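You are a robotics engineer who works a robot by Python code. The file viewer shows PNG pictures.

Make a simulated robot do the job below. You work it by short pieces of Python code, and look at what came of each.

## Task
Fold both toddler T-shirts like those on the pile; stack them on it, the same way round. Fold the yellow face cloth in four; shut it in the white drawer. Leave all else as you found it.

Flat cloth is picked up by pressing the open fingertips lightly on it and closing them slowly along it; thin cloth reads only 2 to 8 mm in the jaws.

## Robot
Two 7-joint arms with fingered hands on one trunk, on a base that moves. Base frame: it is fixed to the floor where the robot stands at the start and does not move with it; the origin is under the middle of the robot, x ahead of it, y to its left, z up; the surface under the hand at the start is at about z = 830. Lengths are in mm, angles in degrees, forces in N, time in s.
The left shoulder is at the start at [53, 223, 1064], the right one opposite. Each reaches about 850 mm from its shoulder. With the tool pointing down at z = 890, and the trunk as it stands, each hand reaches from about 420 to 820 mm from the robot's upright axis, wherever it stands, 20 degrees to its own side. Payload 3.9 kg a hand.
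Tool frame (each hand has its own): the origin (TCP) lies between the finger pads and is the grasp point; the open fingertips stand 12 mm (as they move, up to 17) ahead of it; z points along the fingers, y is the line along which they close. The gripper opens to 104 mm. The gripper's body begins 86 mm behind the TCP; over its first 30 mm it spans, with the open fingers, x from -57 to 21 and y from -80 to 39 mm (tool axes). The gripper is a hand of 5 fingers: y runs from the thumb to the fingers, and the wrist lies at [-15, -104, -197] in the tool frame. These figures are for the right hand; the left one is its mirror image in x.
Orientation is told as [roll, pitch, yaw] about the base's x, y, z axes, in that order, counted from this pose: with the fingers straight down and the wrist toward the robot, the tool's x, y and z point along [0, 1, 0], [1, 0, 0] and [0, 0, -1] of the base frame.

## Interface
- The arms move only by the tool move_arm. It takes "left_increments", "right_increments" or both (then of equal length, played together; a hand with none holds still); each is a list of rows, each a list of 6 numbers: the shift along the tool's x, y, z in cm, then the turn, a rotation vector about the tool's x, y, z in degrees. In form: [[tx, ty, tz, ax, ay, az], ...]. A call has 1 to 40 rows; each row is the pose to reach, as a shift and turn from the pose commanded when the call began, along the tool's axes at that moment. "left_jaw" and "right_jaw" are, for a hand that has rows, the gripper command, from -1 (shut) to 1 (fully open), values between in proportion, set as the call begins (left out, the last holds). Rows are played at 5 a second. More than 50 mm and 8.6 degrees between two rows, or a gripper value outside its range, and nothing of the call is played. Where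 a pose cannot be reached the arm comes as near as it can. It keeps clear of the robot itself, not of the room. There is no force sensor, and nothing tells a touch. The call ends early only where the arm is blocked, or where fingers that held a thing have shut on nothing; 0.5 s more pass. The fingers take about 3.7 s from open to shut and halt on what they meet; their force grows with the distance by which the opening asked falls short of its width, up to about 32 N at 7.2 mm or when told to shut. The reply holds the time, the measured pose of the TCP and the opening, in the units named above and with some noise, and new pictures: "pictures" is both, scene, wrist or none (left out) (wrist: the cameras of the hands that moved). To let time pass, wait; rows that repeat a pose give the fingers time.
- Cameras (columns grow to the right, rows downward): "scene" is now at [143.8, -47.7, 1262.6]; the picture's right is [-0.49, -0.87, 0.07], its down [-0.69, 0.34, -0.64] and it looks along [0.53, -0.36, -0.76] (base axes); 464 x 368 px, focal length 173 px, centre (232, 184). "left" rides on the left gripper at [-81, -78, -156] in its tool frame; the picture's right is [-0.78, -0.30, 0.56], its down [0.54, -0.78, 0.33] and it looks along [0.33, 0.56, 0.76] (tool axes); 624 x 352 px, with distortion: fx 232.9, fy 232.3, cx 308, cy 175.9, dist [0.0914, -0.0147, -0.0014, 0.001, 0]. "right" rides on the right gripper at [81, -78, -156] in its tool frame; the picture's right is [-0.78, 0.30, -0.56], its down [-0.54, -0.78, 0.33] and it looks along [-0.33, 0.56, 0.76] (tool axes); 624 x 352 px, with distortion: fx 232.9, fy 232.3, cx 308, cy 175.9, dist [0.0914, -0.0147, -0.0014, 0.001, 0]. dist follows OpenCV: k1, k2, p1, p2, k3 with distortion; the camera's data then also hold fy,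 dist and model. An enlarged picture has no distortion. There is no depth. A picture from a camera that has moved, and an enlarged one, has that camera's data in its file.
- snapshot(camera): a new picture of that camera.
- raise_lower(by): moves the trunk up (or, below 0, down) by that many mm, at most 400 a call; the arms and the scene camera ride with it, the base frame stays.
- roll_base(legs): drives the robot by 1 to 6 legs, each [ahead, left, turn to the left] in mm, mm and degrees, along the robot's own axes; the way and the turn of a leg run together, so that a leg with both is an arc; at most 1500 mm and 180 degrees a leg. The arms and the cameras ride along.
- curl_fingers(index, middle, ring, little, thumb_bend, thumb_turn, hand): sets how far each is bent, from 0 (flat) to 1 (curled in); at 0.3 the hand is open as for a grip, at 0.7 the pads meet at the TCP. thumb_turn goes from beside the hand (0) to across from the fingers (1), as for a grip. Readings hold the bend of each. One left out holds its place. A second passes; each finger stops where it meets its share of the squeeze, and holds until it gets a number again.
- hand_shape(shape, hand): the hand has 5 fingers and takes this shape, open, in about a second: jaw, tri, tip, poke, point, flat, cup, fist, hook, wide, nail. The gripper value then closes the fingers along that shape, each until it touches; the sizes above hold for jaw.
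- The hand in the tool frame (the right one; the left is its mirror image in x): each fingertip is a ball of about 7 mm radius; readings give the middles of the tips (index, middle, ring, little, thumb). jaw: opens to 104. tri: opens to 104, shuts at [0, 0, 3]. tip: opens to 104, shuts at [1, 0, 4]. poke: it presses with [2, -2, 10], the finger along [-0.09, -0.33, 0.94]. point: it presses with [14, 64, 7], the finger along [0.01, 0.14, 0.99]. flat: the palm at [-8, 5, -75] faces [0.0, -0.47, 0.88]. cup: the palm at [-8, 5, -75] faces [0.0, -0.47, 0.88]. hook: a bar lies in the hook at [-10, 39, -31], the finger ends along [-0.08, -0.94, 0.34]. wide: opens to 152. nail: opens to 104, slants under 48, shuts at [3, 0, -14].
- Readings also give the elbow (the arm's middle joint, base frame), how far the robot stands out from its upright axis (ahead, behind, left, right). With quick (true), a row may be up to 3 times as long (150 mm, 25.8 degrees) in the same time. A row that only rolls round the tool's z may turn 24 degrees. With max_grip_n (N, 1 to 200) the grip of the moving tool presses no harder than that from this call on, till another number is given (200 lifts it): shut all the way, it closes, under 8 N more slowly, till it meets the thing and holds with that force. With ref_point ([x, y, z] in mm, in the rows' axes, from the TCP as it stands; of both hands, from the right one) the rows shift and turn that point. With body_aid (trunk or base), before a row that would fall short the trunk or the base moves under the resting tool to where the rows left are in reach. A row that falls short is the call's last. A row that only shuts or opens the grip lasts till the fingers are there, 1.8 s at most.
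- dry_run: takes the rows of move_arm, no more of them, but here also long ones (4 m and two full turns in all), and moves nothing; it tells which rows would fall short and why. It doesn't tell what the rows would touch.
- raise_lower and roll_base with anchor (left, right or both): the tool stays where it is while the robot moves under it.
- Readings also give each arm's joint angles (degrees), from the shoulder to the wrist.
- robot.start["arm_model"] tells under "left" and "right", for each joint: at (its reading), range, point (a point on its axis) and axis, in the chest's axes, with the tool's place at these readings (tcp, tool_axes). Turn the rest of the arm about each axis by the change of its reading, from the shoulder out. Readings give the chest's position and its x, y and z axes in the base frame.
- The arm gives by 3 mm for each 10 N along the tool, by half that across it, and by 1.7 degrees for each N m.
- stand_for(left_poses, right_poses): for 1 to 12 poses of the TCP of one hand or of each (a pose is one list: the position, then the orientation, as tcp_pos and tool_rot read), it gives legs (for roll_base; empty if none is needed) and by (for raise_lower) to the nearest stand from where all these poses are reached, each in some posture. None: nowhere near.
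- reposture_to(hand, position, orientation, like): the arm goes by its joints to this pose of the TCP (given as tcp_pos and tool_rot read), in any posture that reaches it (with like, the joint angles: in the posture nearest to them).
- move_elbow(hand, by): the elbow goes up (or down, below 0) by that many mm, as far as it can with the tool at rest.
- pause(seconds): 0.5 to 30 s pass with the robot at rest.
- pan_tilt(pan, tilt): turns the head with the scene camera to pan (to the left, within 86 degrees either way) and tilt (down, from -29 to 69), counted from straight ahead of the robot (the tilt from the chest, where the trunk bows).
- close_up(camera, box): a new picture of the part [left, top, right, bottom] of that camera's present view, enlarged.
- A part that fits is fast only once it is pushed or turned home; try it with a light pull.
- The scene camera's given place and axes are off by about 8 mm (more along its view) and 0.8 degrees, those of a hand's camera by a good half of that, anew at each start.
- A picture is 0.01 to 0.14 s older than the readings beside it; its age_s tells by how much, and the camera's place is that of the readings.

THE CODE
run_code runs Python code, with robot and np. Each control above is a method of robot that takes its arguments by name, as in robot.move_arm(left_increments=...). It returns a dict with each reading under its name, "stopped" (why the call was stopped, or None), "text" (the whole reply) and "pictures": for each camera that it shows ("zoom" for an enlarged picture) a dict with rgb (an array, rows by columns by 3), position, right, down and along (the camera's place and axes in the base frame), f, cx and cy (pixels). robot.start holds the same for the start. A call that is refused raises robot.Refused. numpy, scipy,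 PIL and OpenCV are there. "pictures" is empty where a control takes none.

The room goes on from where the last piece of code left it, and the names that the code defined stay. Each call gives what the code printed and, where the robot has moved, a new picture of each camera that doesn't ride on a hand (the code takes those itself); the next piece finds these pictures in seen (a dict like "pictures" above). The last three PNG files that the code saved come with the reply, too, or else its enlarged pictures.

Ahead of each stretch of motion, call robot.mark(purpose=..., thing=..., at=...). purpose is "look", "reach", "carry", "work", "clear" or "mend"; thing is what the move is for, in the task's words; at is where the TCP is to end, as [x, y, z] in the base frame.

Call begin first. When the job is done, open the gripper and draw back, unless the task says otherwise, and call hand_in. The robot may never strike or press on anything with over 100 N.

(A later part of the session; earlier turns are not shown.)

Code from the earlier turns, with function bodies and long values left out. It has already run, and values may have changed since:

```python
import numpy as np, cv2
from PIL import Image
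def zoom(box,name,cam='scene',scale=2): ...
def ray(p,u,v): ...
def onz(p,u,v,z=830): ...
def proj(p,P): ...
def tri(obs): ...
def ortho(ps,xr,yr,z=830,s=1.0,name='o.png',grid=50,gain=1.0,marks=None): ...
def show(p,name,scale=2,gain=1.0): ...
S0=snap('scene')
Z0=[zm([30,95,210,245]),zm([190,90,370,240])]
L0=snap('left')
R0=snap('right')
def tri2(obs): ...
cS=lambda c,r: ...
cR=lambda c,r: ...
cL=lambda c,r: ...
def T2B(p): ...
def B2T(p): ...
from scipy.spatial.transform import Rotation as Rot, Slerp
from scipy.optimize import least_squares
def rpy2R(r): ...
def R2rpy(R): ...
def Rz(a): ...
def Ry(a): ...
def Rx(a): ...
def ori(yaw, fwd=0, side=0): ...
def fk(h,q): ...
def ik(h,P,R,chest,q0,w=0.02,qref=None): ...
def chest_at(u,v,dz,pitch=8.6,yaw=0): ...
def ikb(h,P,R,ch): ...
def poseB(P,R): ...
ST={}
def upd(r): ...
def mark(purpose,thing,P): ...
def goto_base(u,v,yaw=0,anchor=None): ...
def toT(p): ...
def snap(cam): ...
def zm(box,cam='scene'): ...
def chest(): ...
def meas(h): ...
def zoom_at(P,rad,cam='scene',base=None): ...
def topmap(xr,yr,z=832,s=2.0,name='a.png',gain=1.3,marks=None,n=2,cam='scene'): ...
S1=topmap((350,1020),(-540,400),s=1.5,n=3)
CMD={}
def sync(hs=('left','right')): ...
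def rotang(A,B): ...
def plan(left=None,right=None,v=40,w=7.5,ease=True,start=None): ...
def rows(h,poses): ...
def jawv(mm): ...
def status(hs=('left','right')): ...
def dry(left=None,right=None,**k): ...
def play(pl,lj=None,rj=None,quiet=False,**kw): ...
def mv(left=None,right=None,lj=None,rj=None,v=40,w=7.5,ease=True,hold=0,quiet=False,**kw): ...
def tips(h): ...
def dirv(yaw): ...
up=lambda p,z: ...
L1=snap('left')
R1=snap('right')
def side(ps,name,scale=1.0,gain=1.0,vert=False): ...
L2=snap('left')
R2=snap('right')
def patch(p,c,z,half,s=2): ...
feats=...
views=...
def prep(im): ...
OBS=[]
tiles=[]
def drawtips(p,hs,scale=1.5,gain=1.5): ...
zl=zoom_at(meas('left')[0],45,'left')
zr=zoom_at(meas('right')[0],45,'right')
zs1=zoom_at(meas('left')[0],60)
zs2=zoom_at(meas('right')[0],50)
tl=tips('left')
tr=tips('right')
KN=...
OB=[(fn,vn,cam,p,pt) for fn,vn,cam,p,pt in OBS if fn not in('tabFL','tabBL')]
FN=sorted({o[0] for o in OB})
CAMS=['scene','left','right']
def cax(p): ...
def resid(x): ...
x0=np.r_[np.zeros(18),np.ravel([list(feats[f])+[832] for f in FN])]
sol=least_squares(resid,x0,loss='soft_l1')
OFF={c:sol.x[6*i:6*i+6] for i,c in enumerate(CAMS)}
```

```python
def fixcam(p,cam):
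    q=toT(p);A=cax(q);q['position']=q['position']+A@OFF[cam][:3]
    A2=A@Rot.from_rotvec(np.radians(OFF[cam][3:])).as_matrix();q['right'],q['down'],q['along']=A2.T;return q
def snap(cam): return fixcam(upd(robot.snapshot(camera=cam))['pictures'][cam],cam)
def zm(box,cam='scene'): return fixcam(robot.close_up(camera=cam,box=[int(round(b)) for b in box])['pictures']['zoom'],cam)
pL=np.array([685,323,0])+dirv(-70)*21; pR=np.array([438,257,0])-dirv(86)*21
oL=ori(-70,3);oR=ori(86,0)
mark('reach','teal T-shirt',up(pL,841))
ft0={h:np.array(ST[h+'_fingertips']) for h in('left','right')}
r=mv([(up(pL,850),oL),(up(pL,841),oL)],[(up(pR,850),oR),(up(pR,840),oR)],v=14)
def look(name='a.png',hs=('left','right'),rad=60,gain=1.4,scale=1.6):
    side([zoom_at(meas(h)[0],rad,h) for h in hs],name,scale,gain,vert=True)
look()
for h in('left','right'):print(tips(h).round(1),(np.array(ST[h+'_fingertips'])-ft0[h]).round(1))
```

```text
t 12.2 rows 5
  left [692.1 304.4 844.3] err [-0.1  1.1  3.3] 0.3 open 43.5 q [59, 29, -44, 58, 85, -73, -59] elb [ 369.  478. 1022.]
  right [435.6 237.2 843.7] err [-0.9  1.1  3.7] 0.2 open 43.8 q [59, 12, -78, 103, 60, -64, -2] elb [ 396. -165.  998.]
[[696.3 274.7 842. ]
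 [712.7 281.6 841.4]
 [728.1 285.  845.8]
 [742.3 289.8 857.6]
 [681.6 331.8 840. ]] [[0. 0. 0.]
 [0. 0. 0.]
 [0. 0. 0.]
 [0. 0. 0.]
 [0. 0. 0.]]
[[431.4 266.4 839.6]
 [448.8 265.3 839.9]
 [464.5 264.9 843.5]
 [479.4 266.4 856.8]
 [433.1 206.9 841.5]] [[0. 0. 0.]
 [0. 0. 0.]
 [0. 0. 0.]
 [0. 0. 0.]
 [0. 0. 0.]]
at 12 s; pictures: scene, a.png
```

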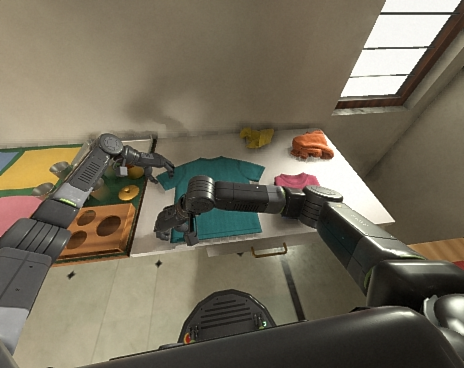

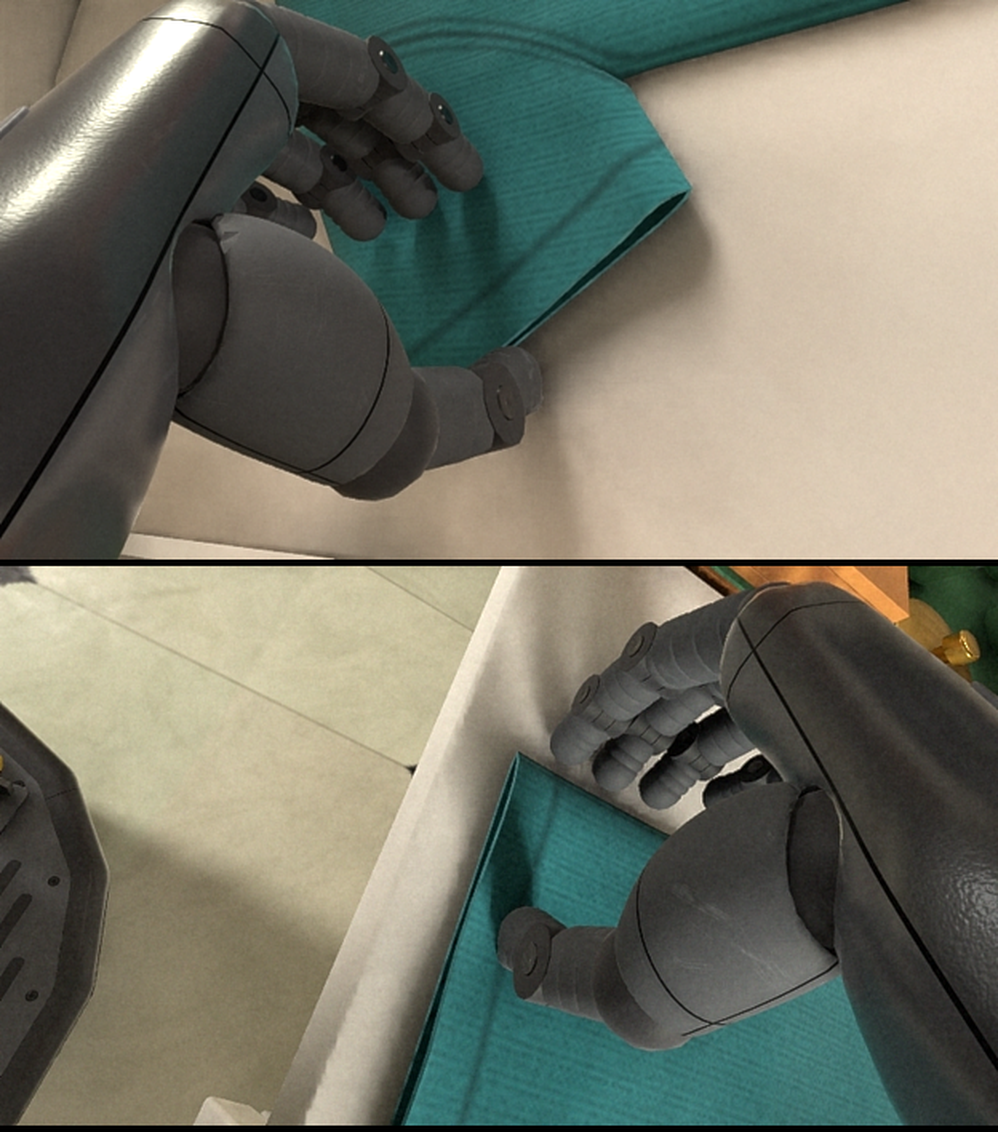

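```python
r=mv([(up(pL,838),oL)],[(up(pR,837),oR)],hold=1)
look()
for h in('left','right'):print(tips(h).round(1),(np.array(ST[h+'_fingertips'])-ft0[h]).round(1))
```

```text
t 12.8 rows 2
  left [692.  304.2 844.1] err [-0.2  0.9  6.1] 0.2 open 44.1 q [59, 29, -44, 58, 85, -72, -59] elb [ 370.  477. 1022.]
  right [435.4 237.6 843.4] err [-1.1  1.6  6.4] 0.3 open 44.1 q [59, 12, -78, 102, 60, -64, -2] elb [ 396. -163.  998.]
[[696.2 274.4 841.8]
 [712.6 281.4 841.2]
 [728.  284.7 845.5]
 [742.2 289.6 857.4]
 [681.5 331.5 839.8]] [[0. 0. 0.]
 [0. 0. 0.]
 [0. 0. 0.]
 [0. 0. 0.]
 [0. 0. 0.]]
[[431.1 266.9 839.2]
 [448.5 265.8 839.5]
 [464.2 265.4 843.1]
 [479.1 267.  856.4]
 [432.9 207.3 841.3]] [[0. 0. 0.]
 [0. 0. 0.]
 [0. 0. 0.]
 [0. 0. 0.]
 [0. 0. 0.]]
at 13 s; pictures: scene, a.png
```

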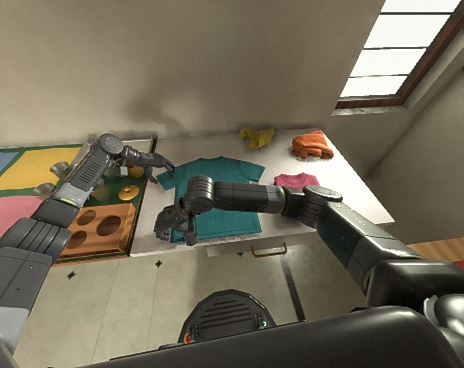

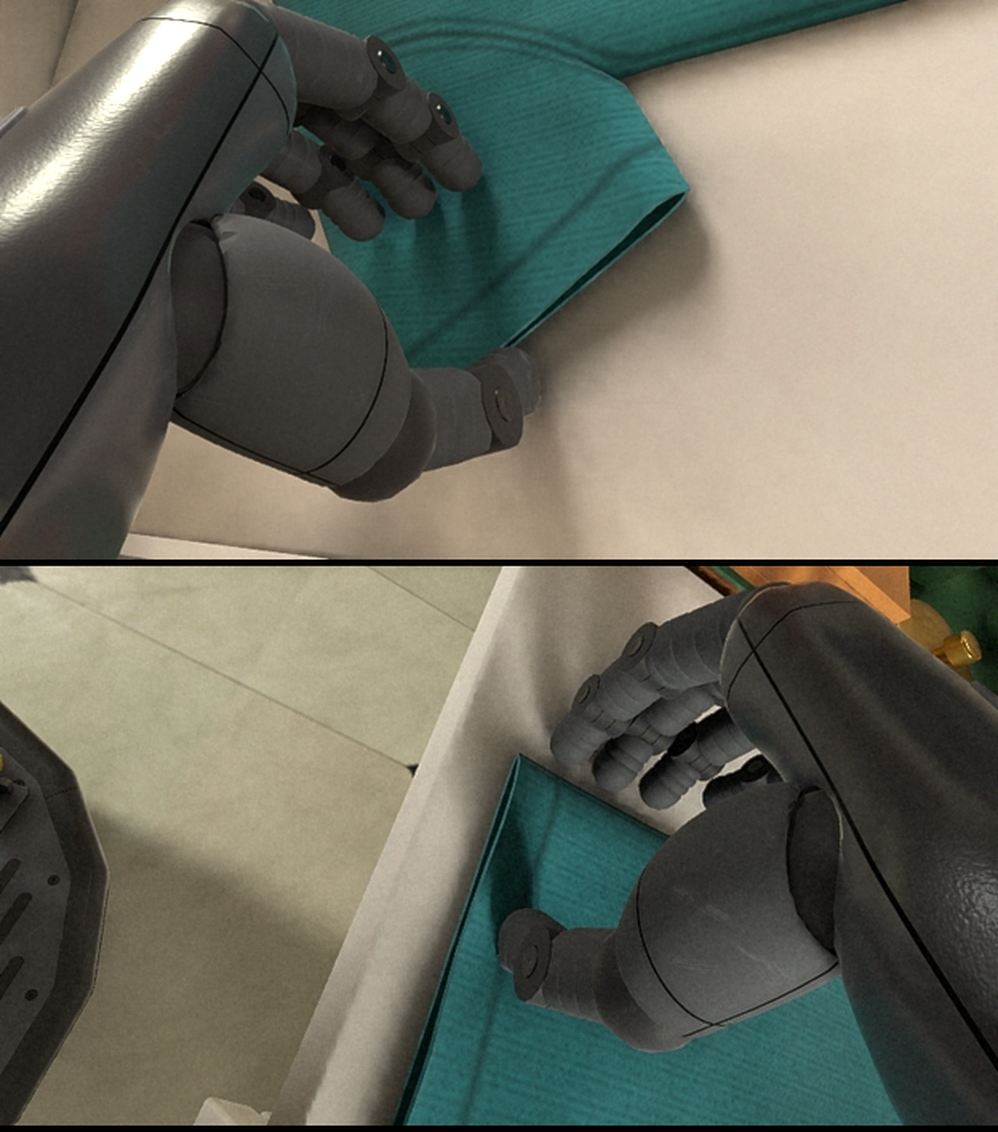

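```python
ZT=832.3
mark('work','teal T-shirt',up(pL+dirv(-70)*18,842))
pl=plan([(up(pL+dirv(-70)*18,842.5),oL)],[(up(pR-dirv(86)*18,841.5),oR)],v=2.7,ease=False)
for h in pl:
    pl[h]=[(up(P,842.5 if h=='left' else 841.5),R) for P,R in pl[h]];pl[h]+=[pl[h][-1]]*2
r=play(pl,lj=0,rj=0)
look()
for h in('left','right'):print(tips(h).round(1))
```

```text
t 15.0 rows 9
  left [697.7 286.9 844.9] err [-0.6  0.5  2.4] 0.2 open 0.0 q [60, 27, -45, 57, 84, -72, -58] elb [ 376.  467. 1023.]
  right [434.9 219.3 845.2] err [-0.4  1.2  3.7] 0.1 open 0.0 q [59, 15, -77, 105, 61, -64, -2] elb [ 393. -182.  998.]
[[693.  281.5 840.7]
 [708.4 289.2 841.6]
 [723.2 296.5 844.3]
 [737.7 300.3 856.9]
 [695.  294.1 840. ]]
[[427.8 221.1 841.2]
 [446.  220.5 841.5]
 [463.3 217.3 845. ]
 [476.7 218.1 857.4]
 [434.2 207.6 841.4]]
at 15 s; pictures: scene, a.png
```

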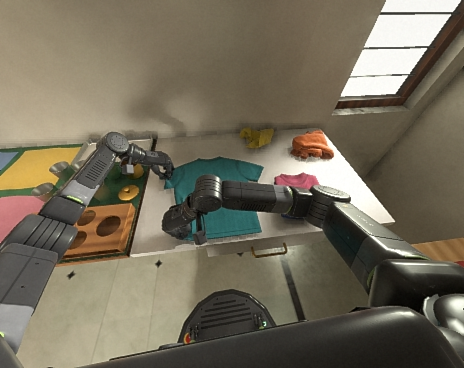

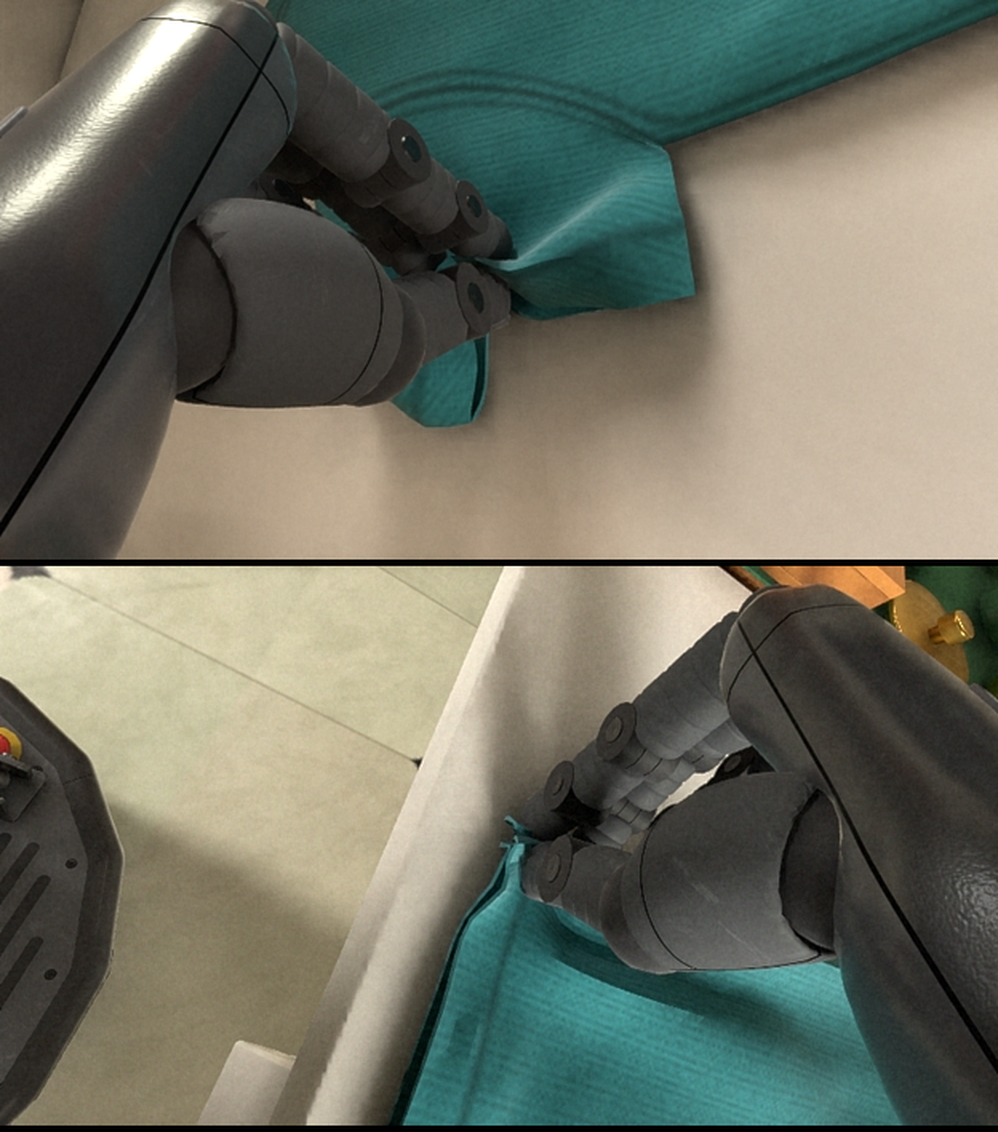

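```python
mark('work','teal T-shirt',(698,150,912))
r=mv([((698,268,890),ori(-73,0,2)),((698,205,925),ori(-78,-5,6)),((698,150,912),ori(-84,-10,10))],[((435,213,858),ori(87,6)),((435,196,870),ori(88,16)),((435,178,868),ori(89,26))],v=24,w=5)
look(rad=110)
p=zoom_at((600,200,850),230);show(p,'b.png',2.2,1.2)
```

```text
t 18.7 rows 9
  left [697.9 149.9 914. ] err [-0.1 -0.1  2. ] 0.2 open 0.0 q [72, 13, -57, 61, 72, -78, -50] elb [ 425.  387. 1070.]
  right [434.1 179.2 869.8] err [-0.9  1.2  1.8] 0.3 open 0.0 q [47, 33, -68, 113, 80, -39, -30] elb [ 327. -279.  973.]
at 20 s; pictures: scene, a.png, b.png
```

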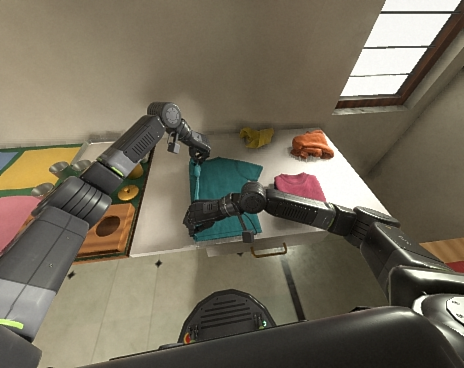

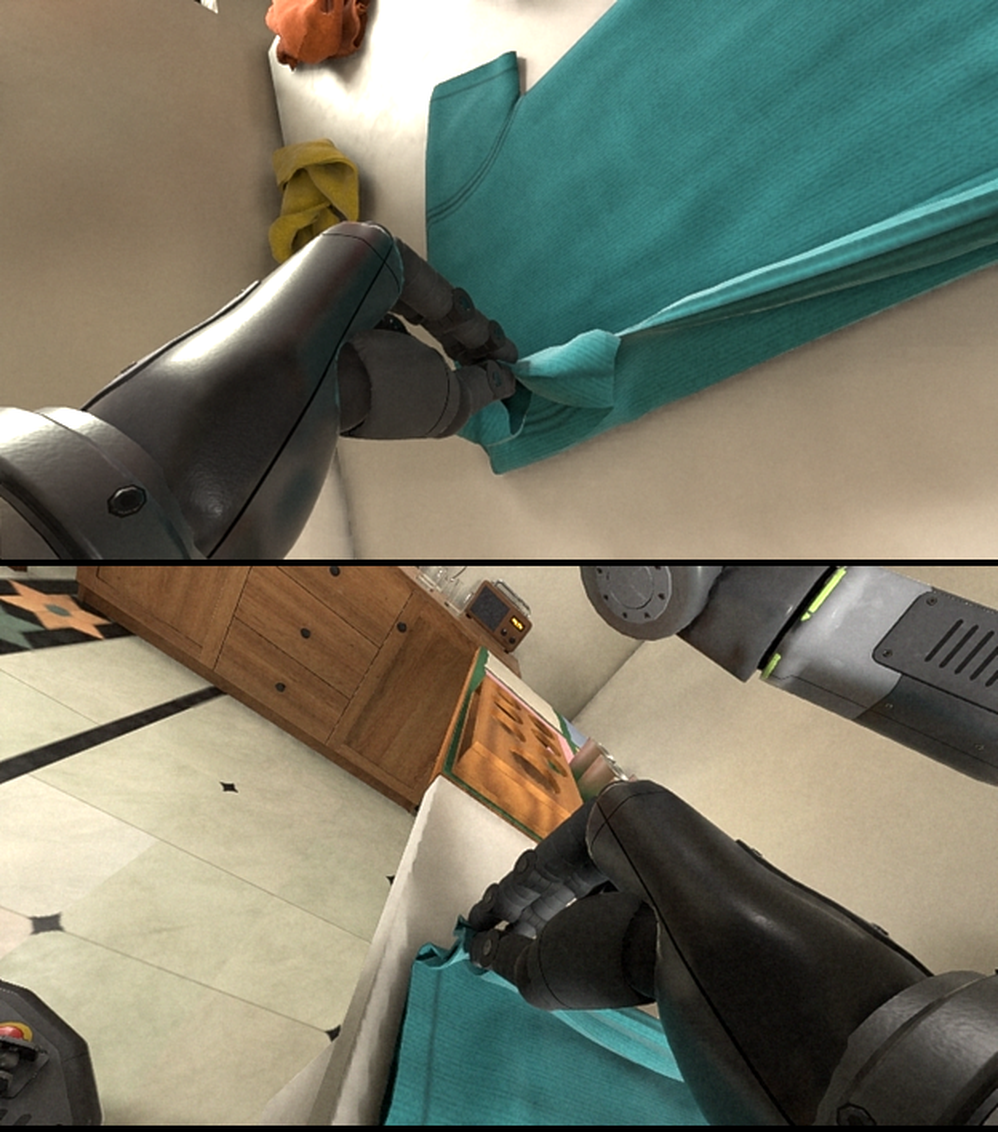

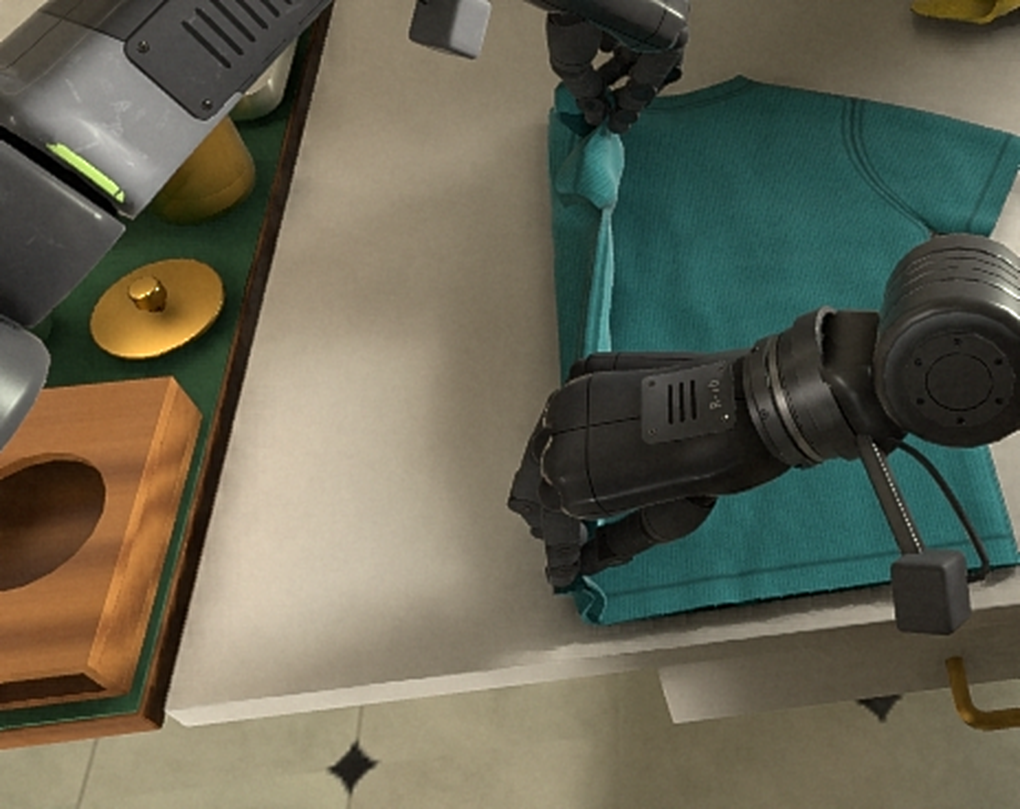

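```python
ps=topmap((380,850),(-160,300),z=836,s=2,name='a.png')
look('b.png',rad=45)
ortho(snap('left'),(380,850),(-160,300),836,2,'c.png',gain=1.3)
```

```text
at 24 s; pictures: a.png, b.png, c.png
```

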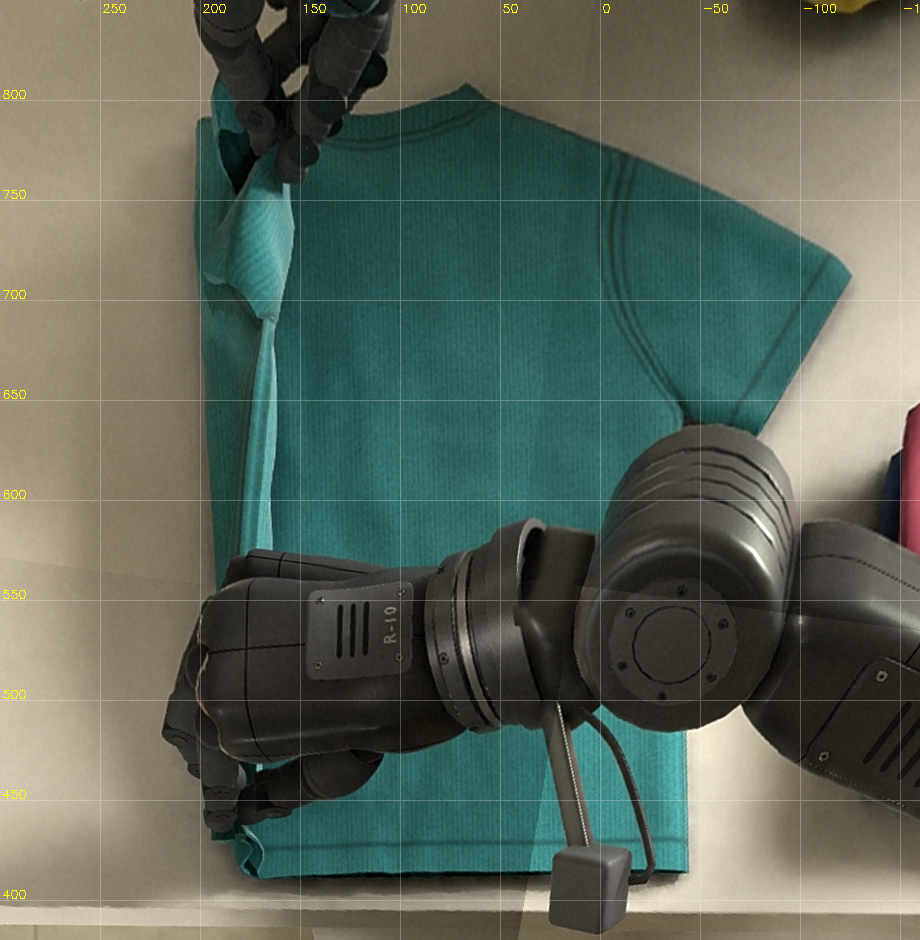

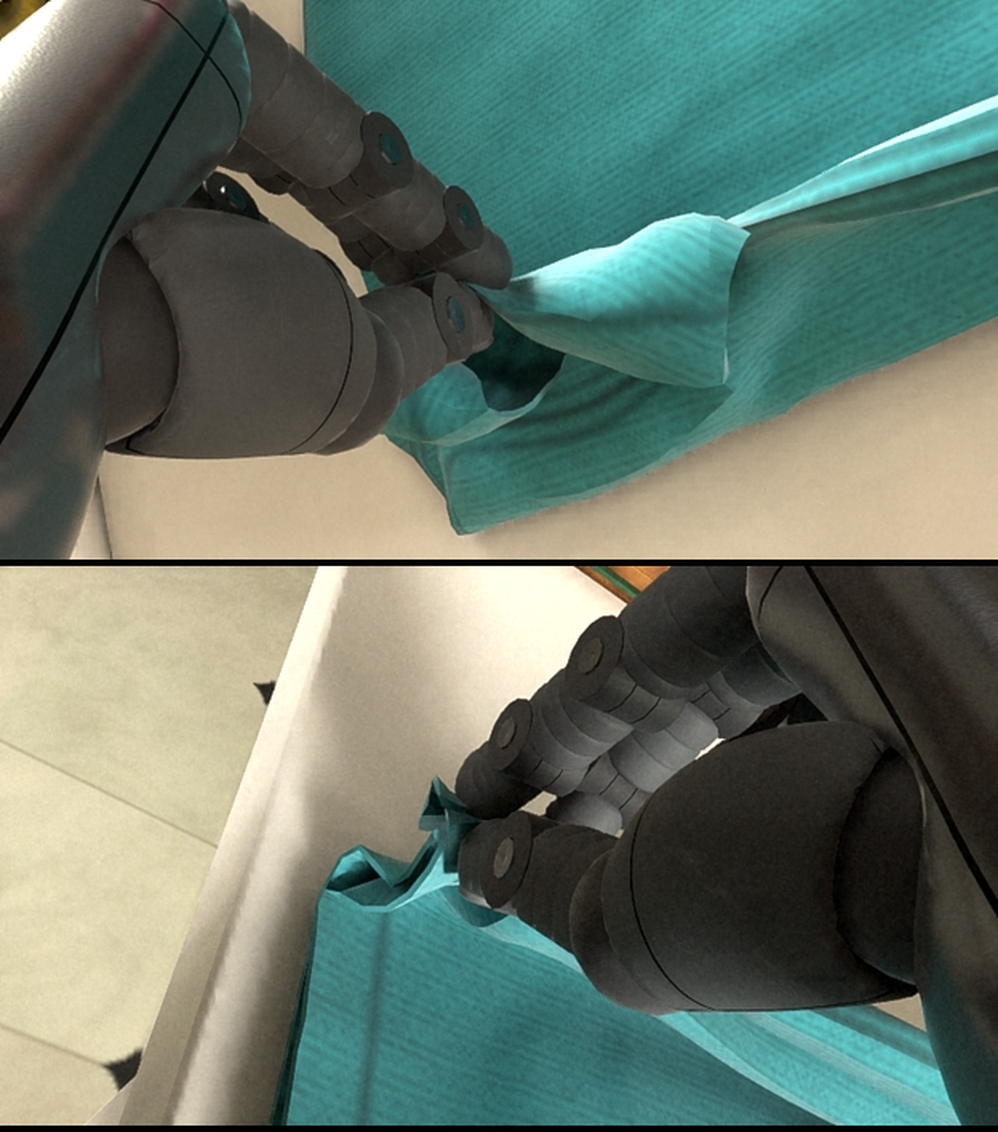

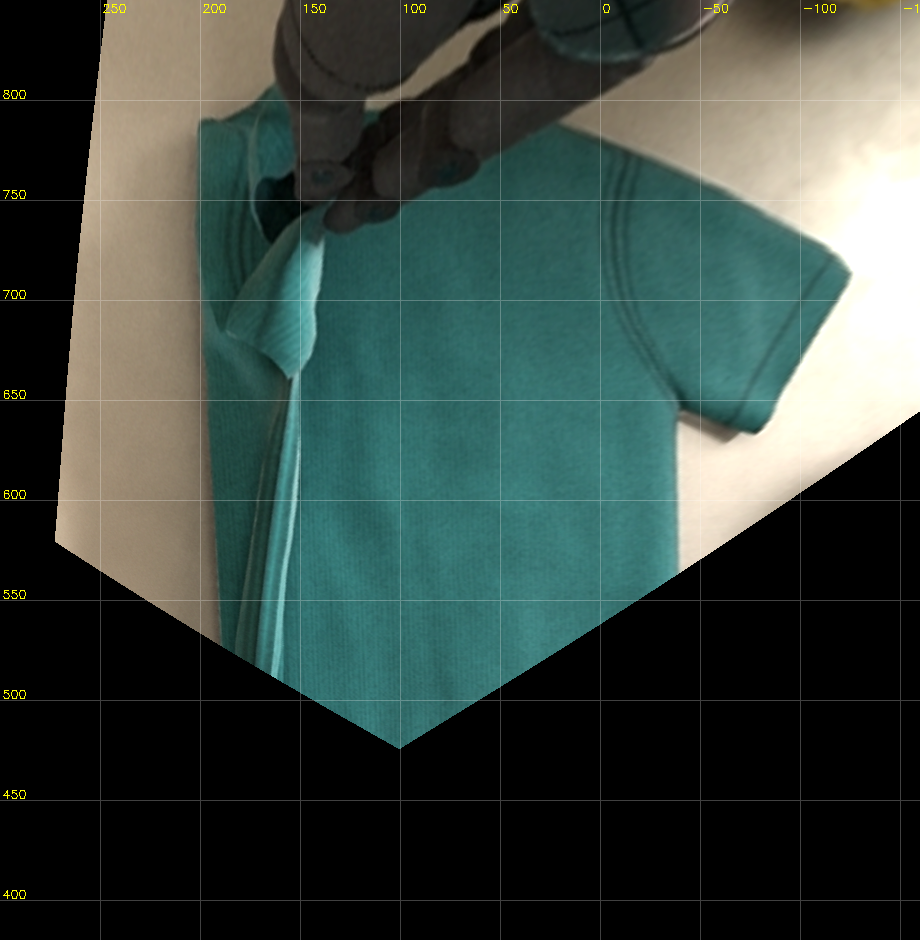

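```python
mark('work','teal T-shirt',(698,104,857))
r=mv([((698,120,885),ori(-86,-8,10)),((698,104,857),ori(-86,-4,10))],[((435,171,862),ori(89,22)),((435,166,855),ori(89,14))],v=20,w=5)
look('a.png',rad=70)
mark('clear','teal T-shirt',(690,55,900))
pl=plan([((698,98,856),ori(-86,0,10)),((696,55,857),ori(-82,4,10)),((690,45,900),ori(-76,4,8))],[((435,160,855),ori(89,4)),((435,115,855),ori(88,0)),((435,100,900),ori(86,0))],v=12,w=5)
for h in pl: pl[h]=[CMD[h]]*2+pl[h]
r=play(pl,lj=30,rj=30)
look('b.png',rad=110)
ps=topmap((380,850),(-160,300),z=838,s=2,name='c.png')
```

```text
t 25.7 rows 5
  left [698.2 104.1 859. ] err [0.2 0.1 2. ] 0.1 open 0.0 q [67, 8, -56, 54, 72, -69, -56] elb [ 418.  358. 1041.]
  right [433.8 167.5 857. ] err [-1.2  1.5  2. ] 0.3 open 0.0 q [52, 31, -72, 114, 72, -49, -18] elb [ 350. -268.  991.]
t 30.2 rows 13
  left [689.9  45.1 901.3] err [-0.1  0.1  1.3] 0.2 open 30.6 q [67, 6, -56, 62, 69, -64, -38] elb [ 418.  349. 1041.]
  right [433.7 101.  901. ] err [-1.3  1.   1. ] 0.1 open 30.6 q [62, 36, -70, 121, 74, -66, -7] elb [ 367. -291. 1039.]
at 30 s; pictures: scene, a.png, b.png, c.png
```

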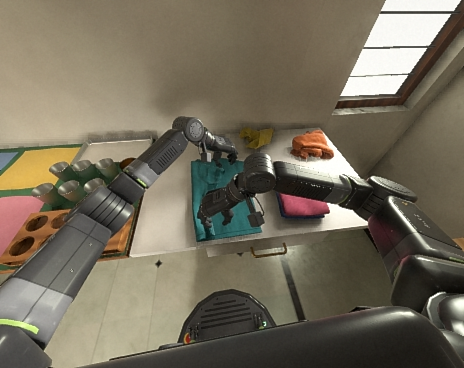

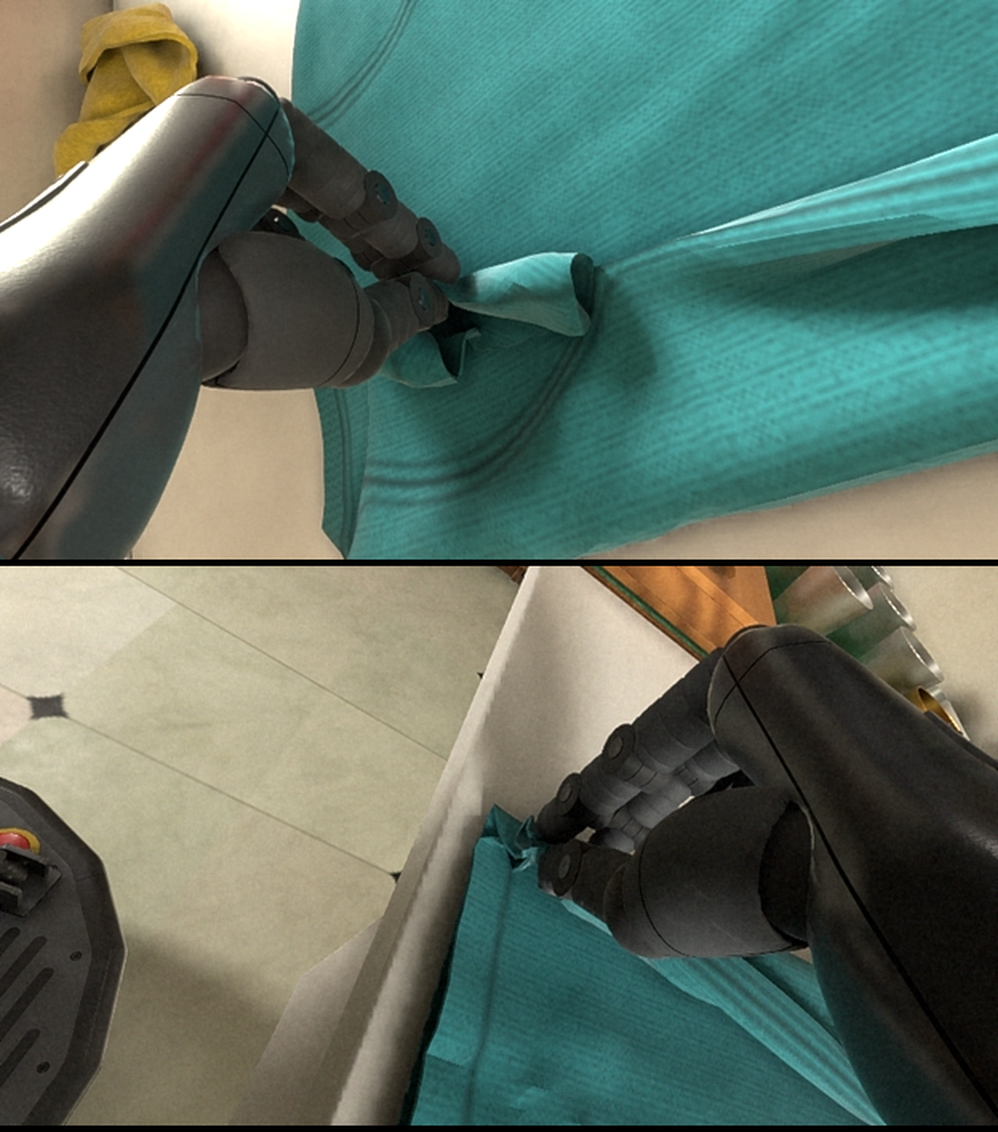

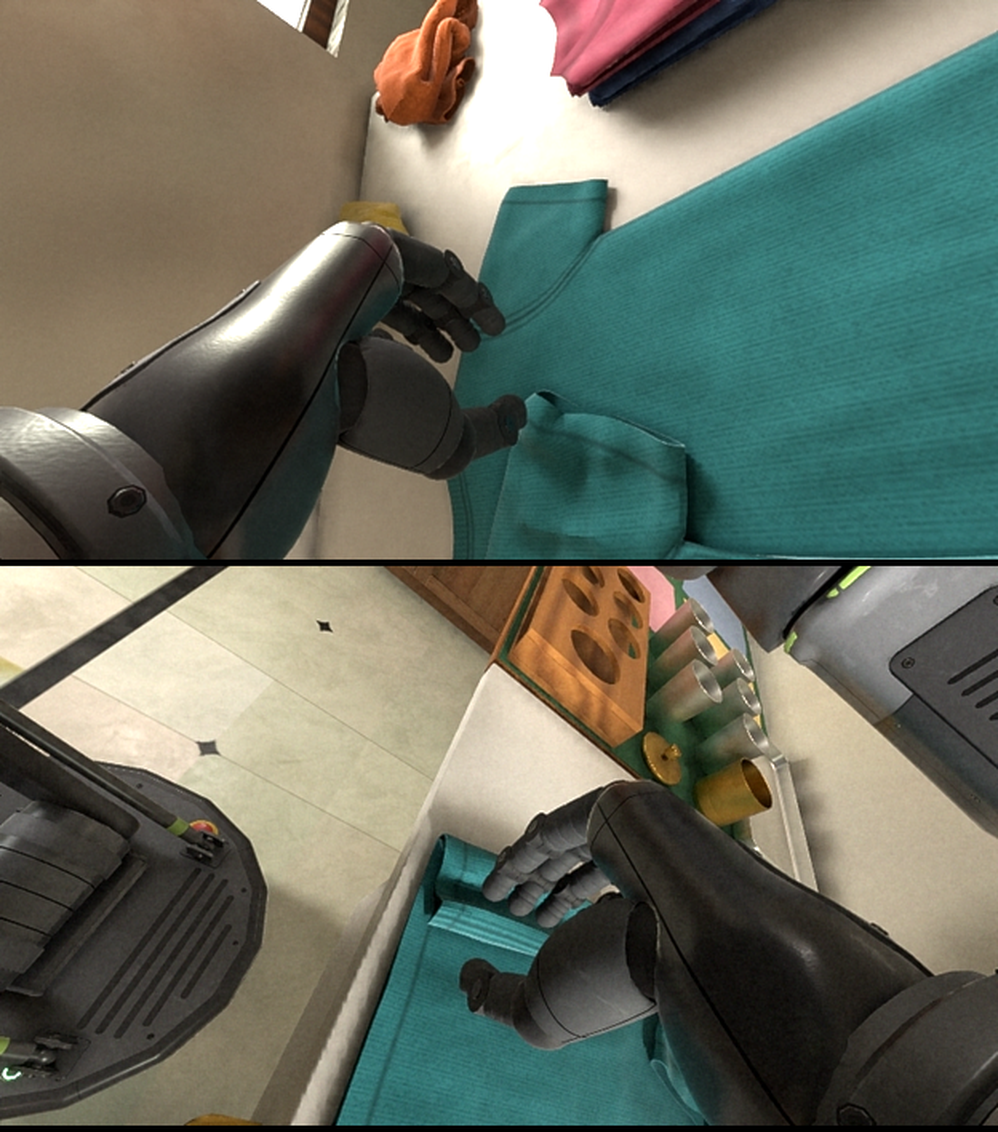

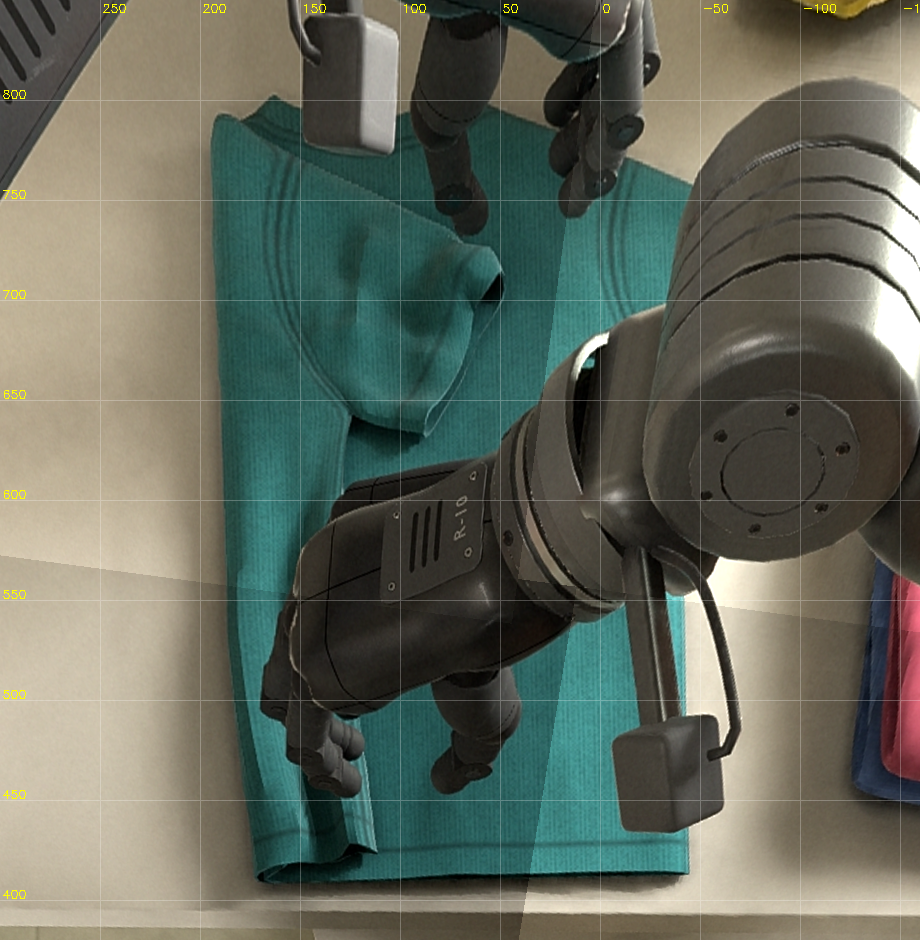

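```python
OP=36;half=(OP+14)/2
eR=np.array([682,-107,0]);eL=np.array([436,-44,0])
pR=eR+dirv(70)*(half-9);pL=eL+dirv(94)*(half-9)
oR=ori(70,3);oL=ori(-86,0)
Lw=[((640,120,935),ori(-76,0,4)),((500,110,935),ori(-80)),(up(pL,900)+[0,20,0],oL),(up(pL,872),oL)]
Rw=[((470,-40,935),ori(80)),((600,-95,935),ori(74)),(up(pR,900),oR),(up(pR,872),oR)]
r=dry(Lw+[(up(pL,844),oL),((436,40,865),ori(-89,20))],Rw+[(up(pR,844),oR),((696,30,920),ori(78,-5,-6)),((696,120,857),ori(86,-4,-10)),((696,170,857),ori(82,4,-10))])
if 'every row' in r['text']:
    mark('reach','teal T-shirt',up(pR,872))
    r=mv(Lw,Rw,lj=OP,rj=OP)
    side([ortho(snap('right'),(560,850),(-200,100),837,2.2,None,marks=tips('right')),ortho(snap('left'),(380,670),(-120,220),837,2.2,None,marks=tips('left'))],'b.png',1,1.3)
```

```text
Traceback (most recent call last):
  File "code21", line 8, in <module>
    r=dry(Lw+[(up(pL,844),oL),((436,40,865),ori(-89,20))],Rw+[(up(pR,844),oR),((696,30,920),ori(78,-5,-6)),((696,120,857),ori(86,-4,-10)),((696,170,857),ori(82,4,-10))])
  File "code10", line 34, in dry
    pl=plan(left,right,**k)
  File "code10", line 9, in plan
    n=len(next(iter(wp.values())));assert all(len(x)==n for x in wp.values())
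                                          ~~~^^^^^^^^^^^^^^^^^^^^^^^^^^^^^^^^
AssertionError
at 30 s; pictures: none, as the robot has not moved
```

```python
r=dry(Lw+[(up(pL,844),oL),((436,10,868),ori(-88,12)),((436,40,857),ori(-89,14)),((436,90,857),ori(-89,0))],Rw+[(up(pR,844),oR),((696,30,920),ori(78,-5,-6)),((696,120,857),ori(86,-4,-10)),((696,170,857),ori(82,4,-10))])
if 'every row' in r['text']:
    mark('reach','teal T-shirt',up(pR,872))
    r=mv(Lw,Rw,lj=OP,rj=OP)
    side([ortho(snap('right'),(560,850),(-200,100),837,2.2,None,marks=list(tips('right'))),ortho(snap('left'),(380,670),(-120,220),837,2.2,None,marks=list(tips('left')))],'b.png',1,1.3)
```

```text
dry 23 every row is in reach
left fingertips at the last pose, as now bent (base frame): [[431.0, -64.0, 854.0], [447.0, -69.0, 854.0], [462.0, -74.0, 858.0], [477.0, -81.0, 870.0], [449.0, -23.0, 854.0]]
right fingertips at the last pose, as now bent (base frame): [[720.0, -23.0, 855.0], [735.0, -31.0, 858.0], [748.0, -37.0, 865.0], [761.0, -42.0, 880.0], [705.0, -66.0, 854.0]]
t 33.6 rows 13
  left [434.5 -27.8 872.4] err [-0.4  0.2  0.4] 0.3 open 35.4 q [54, 8, -68, 104, 57, -74, -5] elb [379. 361. 975.]
  right [686.5 -91.6 873.1] err [-1.   0.4  1.1] 0.4 open 34.2 q [66, 37, -60, 64, 97, -67, -54] elb [ 372. -298. 1061.]
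at 34 s; pictures: scene, b.png
```

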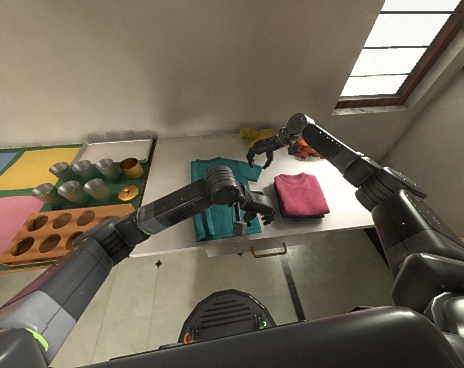

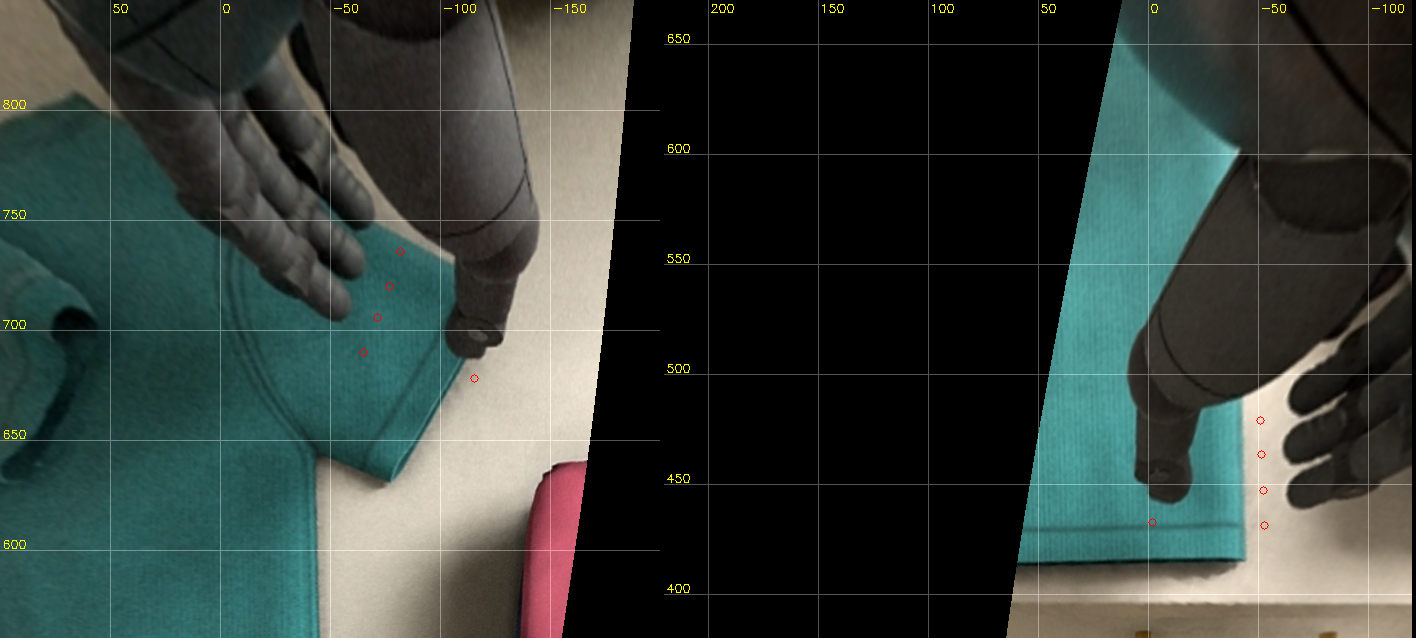

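```python
def pinch(shifts,op,z=None,hold=2):
    # shifts: hand -> vector the TCP travels while the fingers close
    n=max(2,int(np.ceil(op/5.6))-1);pl={}
    for h,d in shifts.items():
        P,R=CMD[h];pl[h]=[(P+np.array(d,float)*min(1,(i+2)/(n+1)),R) for i in range(n+hold)]
    return play(pl,lj=0 if 'left' in shifts else None,rj=0 if 'right' in shifts else None)
mark('reach','teal T-shirt',up(pR,842))
r=mv([(up(pL,841),oL)],[(up(pR,841.5),oR)],v=12)
mark('work','teal T-shirt',up(pR+dirv(70)*16,842))
r=pinch({'left':dirv(94)*16,'right':dirv(70)*16},OP)
look()
for h in('left','right'):print(tips(h).round(1))
```

```text
t 34.9 rows 4
  left [434.5 -28.2 843.1] err [-0.4 -0.1  2.1] 0.3 open 36.0 q [52, 9, -70, 102, 55, -70, -7] elb [369. 363. 964.]
  right [686.7 -90.7 844.4] err [-0.8  1.2  2.9] 0.3 open 34.2 q [64, 36, -60, 61, 97, -65, -57] elb [ 371. -291. 1048.]
t 36.9 rows 8
  left [434.2 -12.4 843.5] err [ 0.5 -0.3  2.5] 0.4 open 0.0 q [51, 11, -69, 104, 56, -70, -8] elb [366. 378. 963.]
  right [692.1 -76.2 844.3] err [-0.9  0.7  2.8] 0.3 open 0.0 q [64, 33, -60, 60, 96, -65, -56] elb [ 378. -280. 1048.]
[[426.8 -17.3 839.4]
 [446.5 -13.8 840.2]
 [461.1 -10.9 843.6]
 [476.9 -11.2 856.2]
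 [432.7  -3.2 840.3]]
[[689.3 -70.5 839.1]
 [703.4 -76.9 839.9]
 [717.1 -87.  843.2]
 [733.6 -89.8 856. ]
 [691.  -84.  840.2]]
at 37 s; pictures: scene, a.png
```

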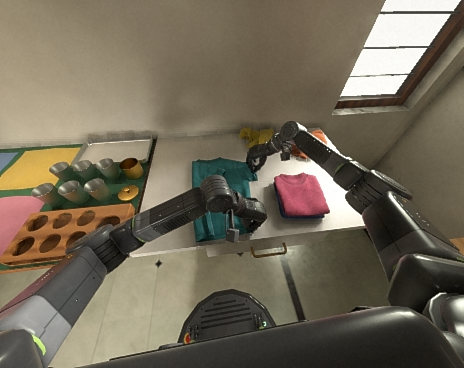

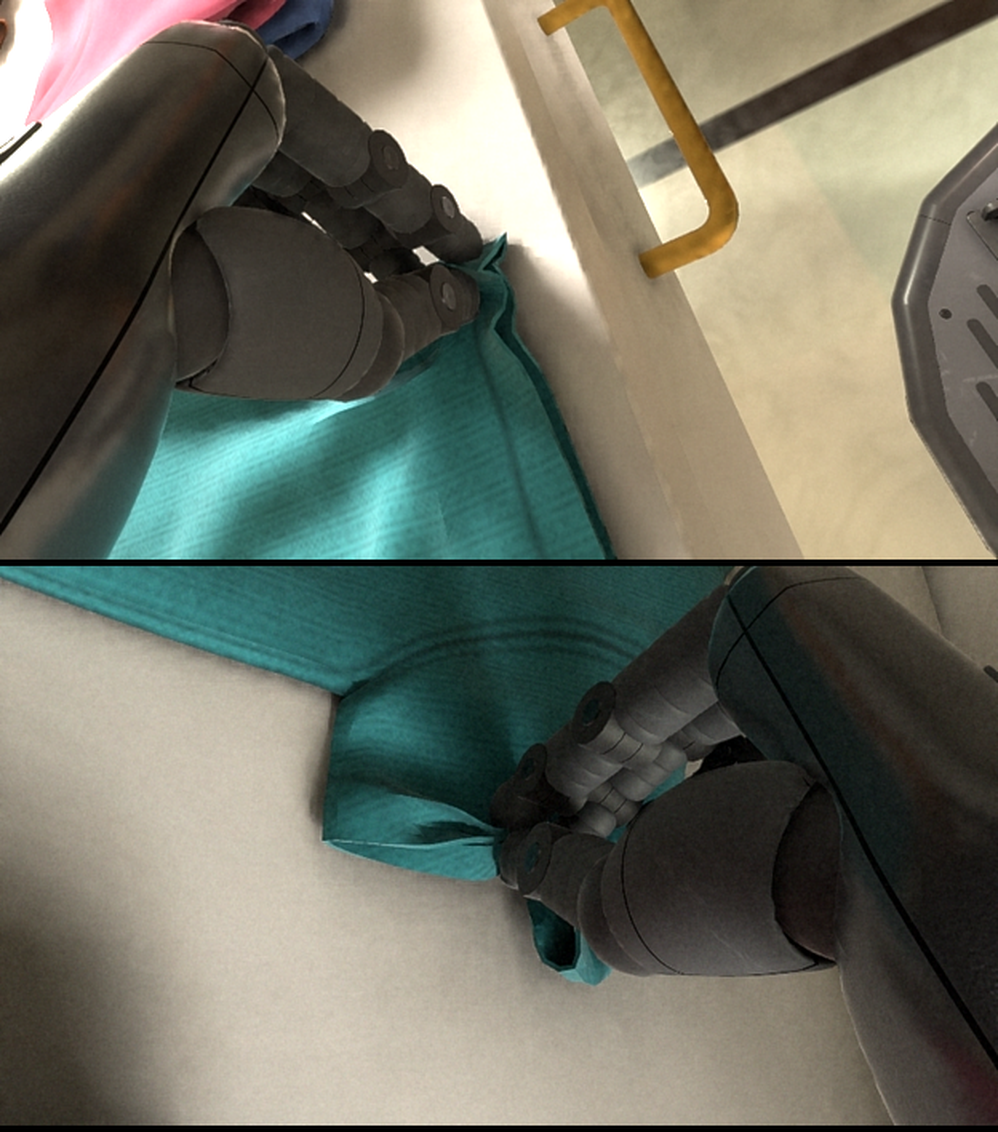

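```python
mark('work','teal T-shirt',(694,134,862))
r=mv([((434,-6,858),ori(-87,6)),((434,10,872),ori(-88,16)),((434,26,871),ori(-89,24)),((434,35,864),ori(-89,22)),((434,39,856),ori(-89,14))],
     [((693,-55,893),ori(73,0,-2)),((694,15,932),ori(78,-5,-6)),((694,80,920),ori(83,-10,-10)),((694,118,890),ori(86,-8,-10)),((694,134,862),ori(86,-4,-10))],v=24,w=5)
look('a.png',rad=110)
ps=topmap((380,850),(-100,300),z=838,s=2,name='c.png')
```

```text
t 41.5 rows 14
  left [433.8  39.7 856.1] err [-0.2  0.7  0.1] 0.4 open 0.0 q [44, 26, -62, 112, 68, -58, -23] elb [324. 459. 952.]
  right [693.3 135.7 863.5] err [-0.7  1.7  1.5] 0.2 open 0.0 q [73, 9, -70, 55, 82, -62, -51] elb [ 431. -146. 1068.]
at 42 s; pictures: scene, a.png, c.png
```

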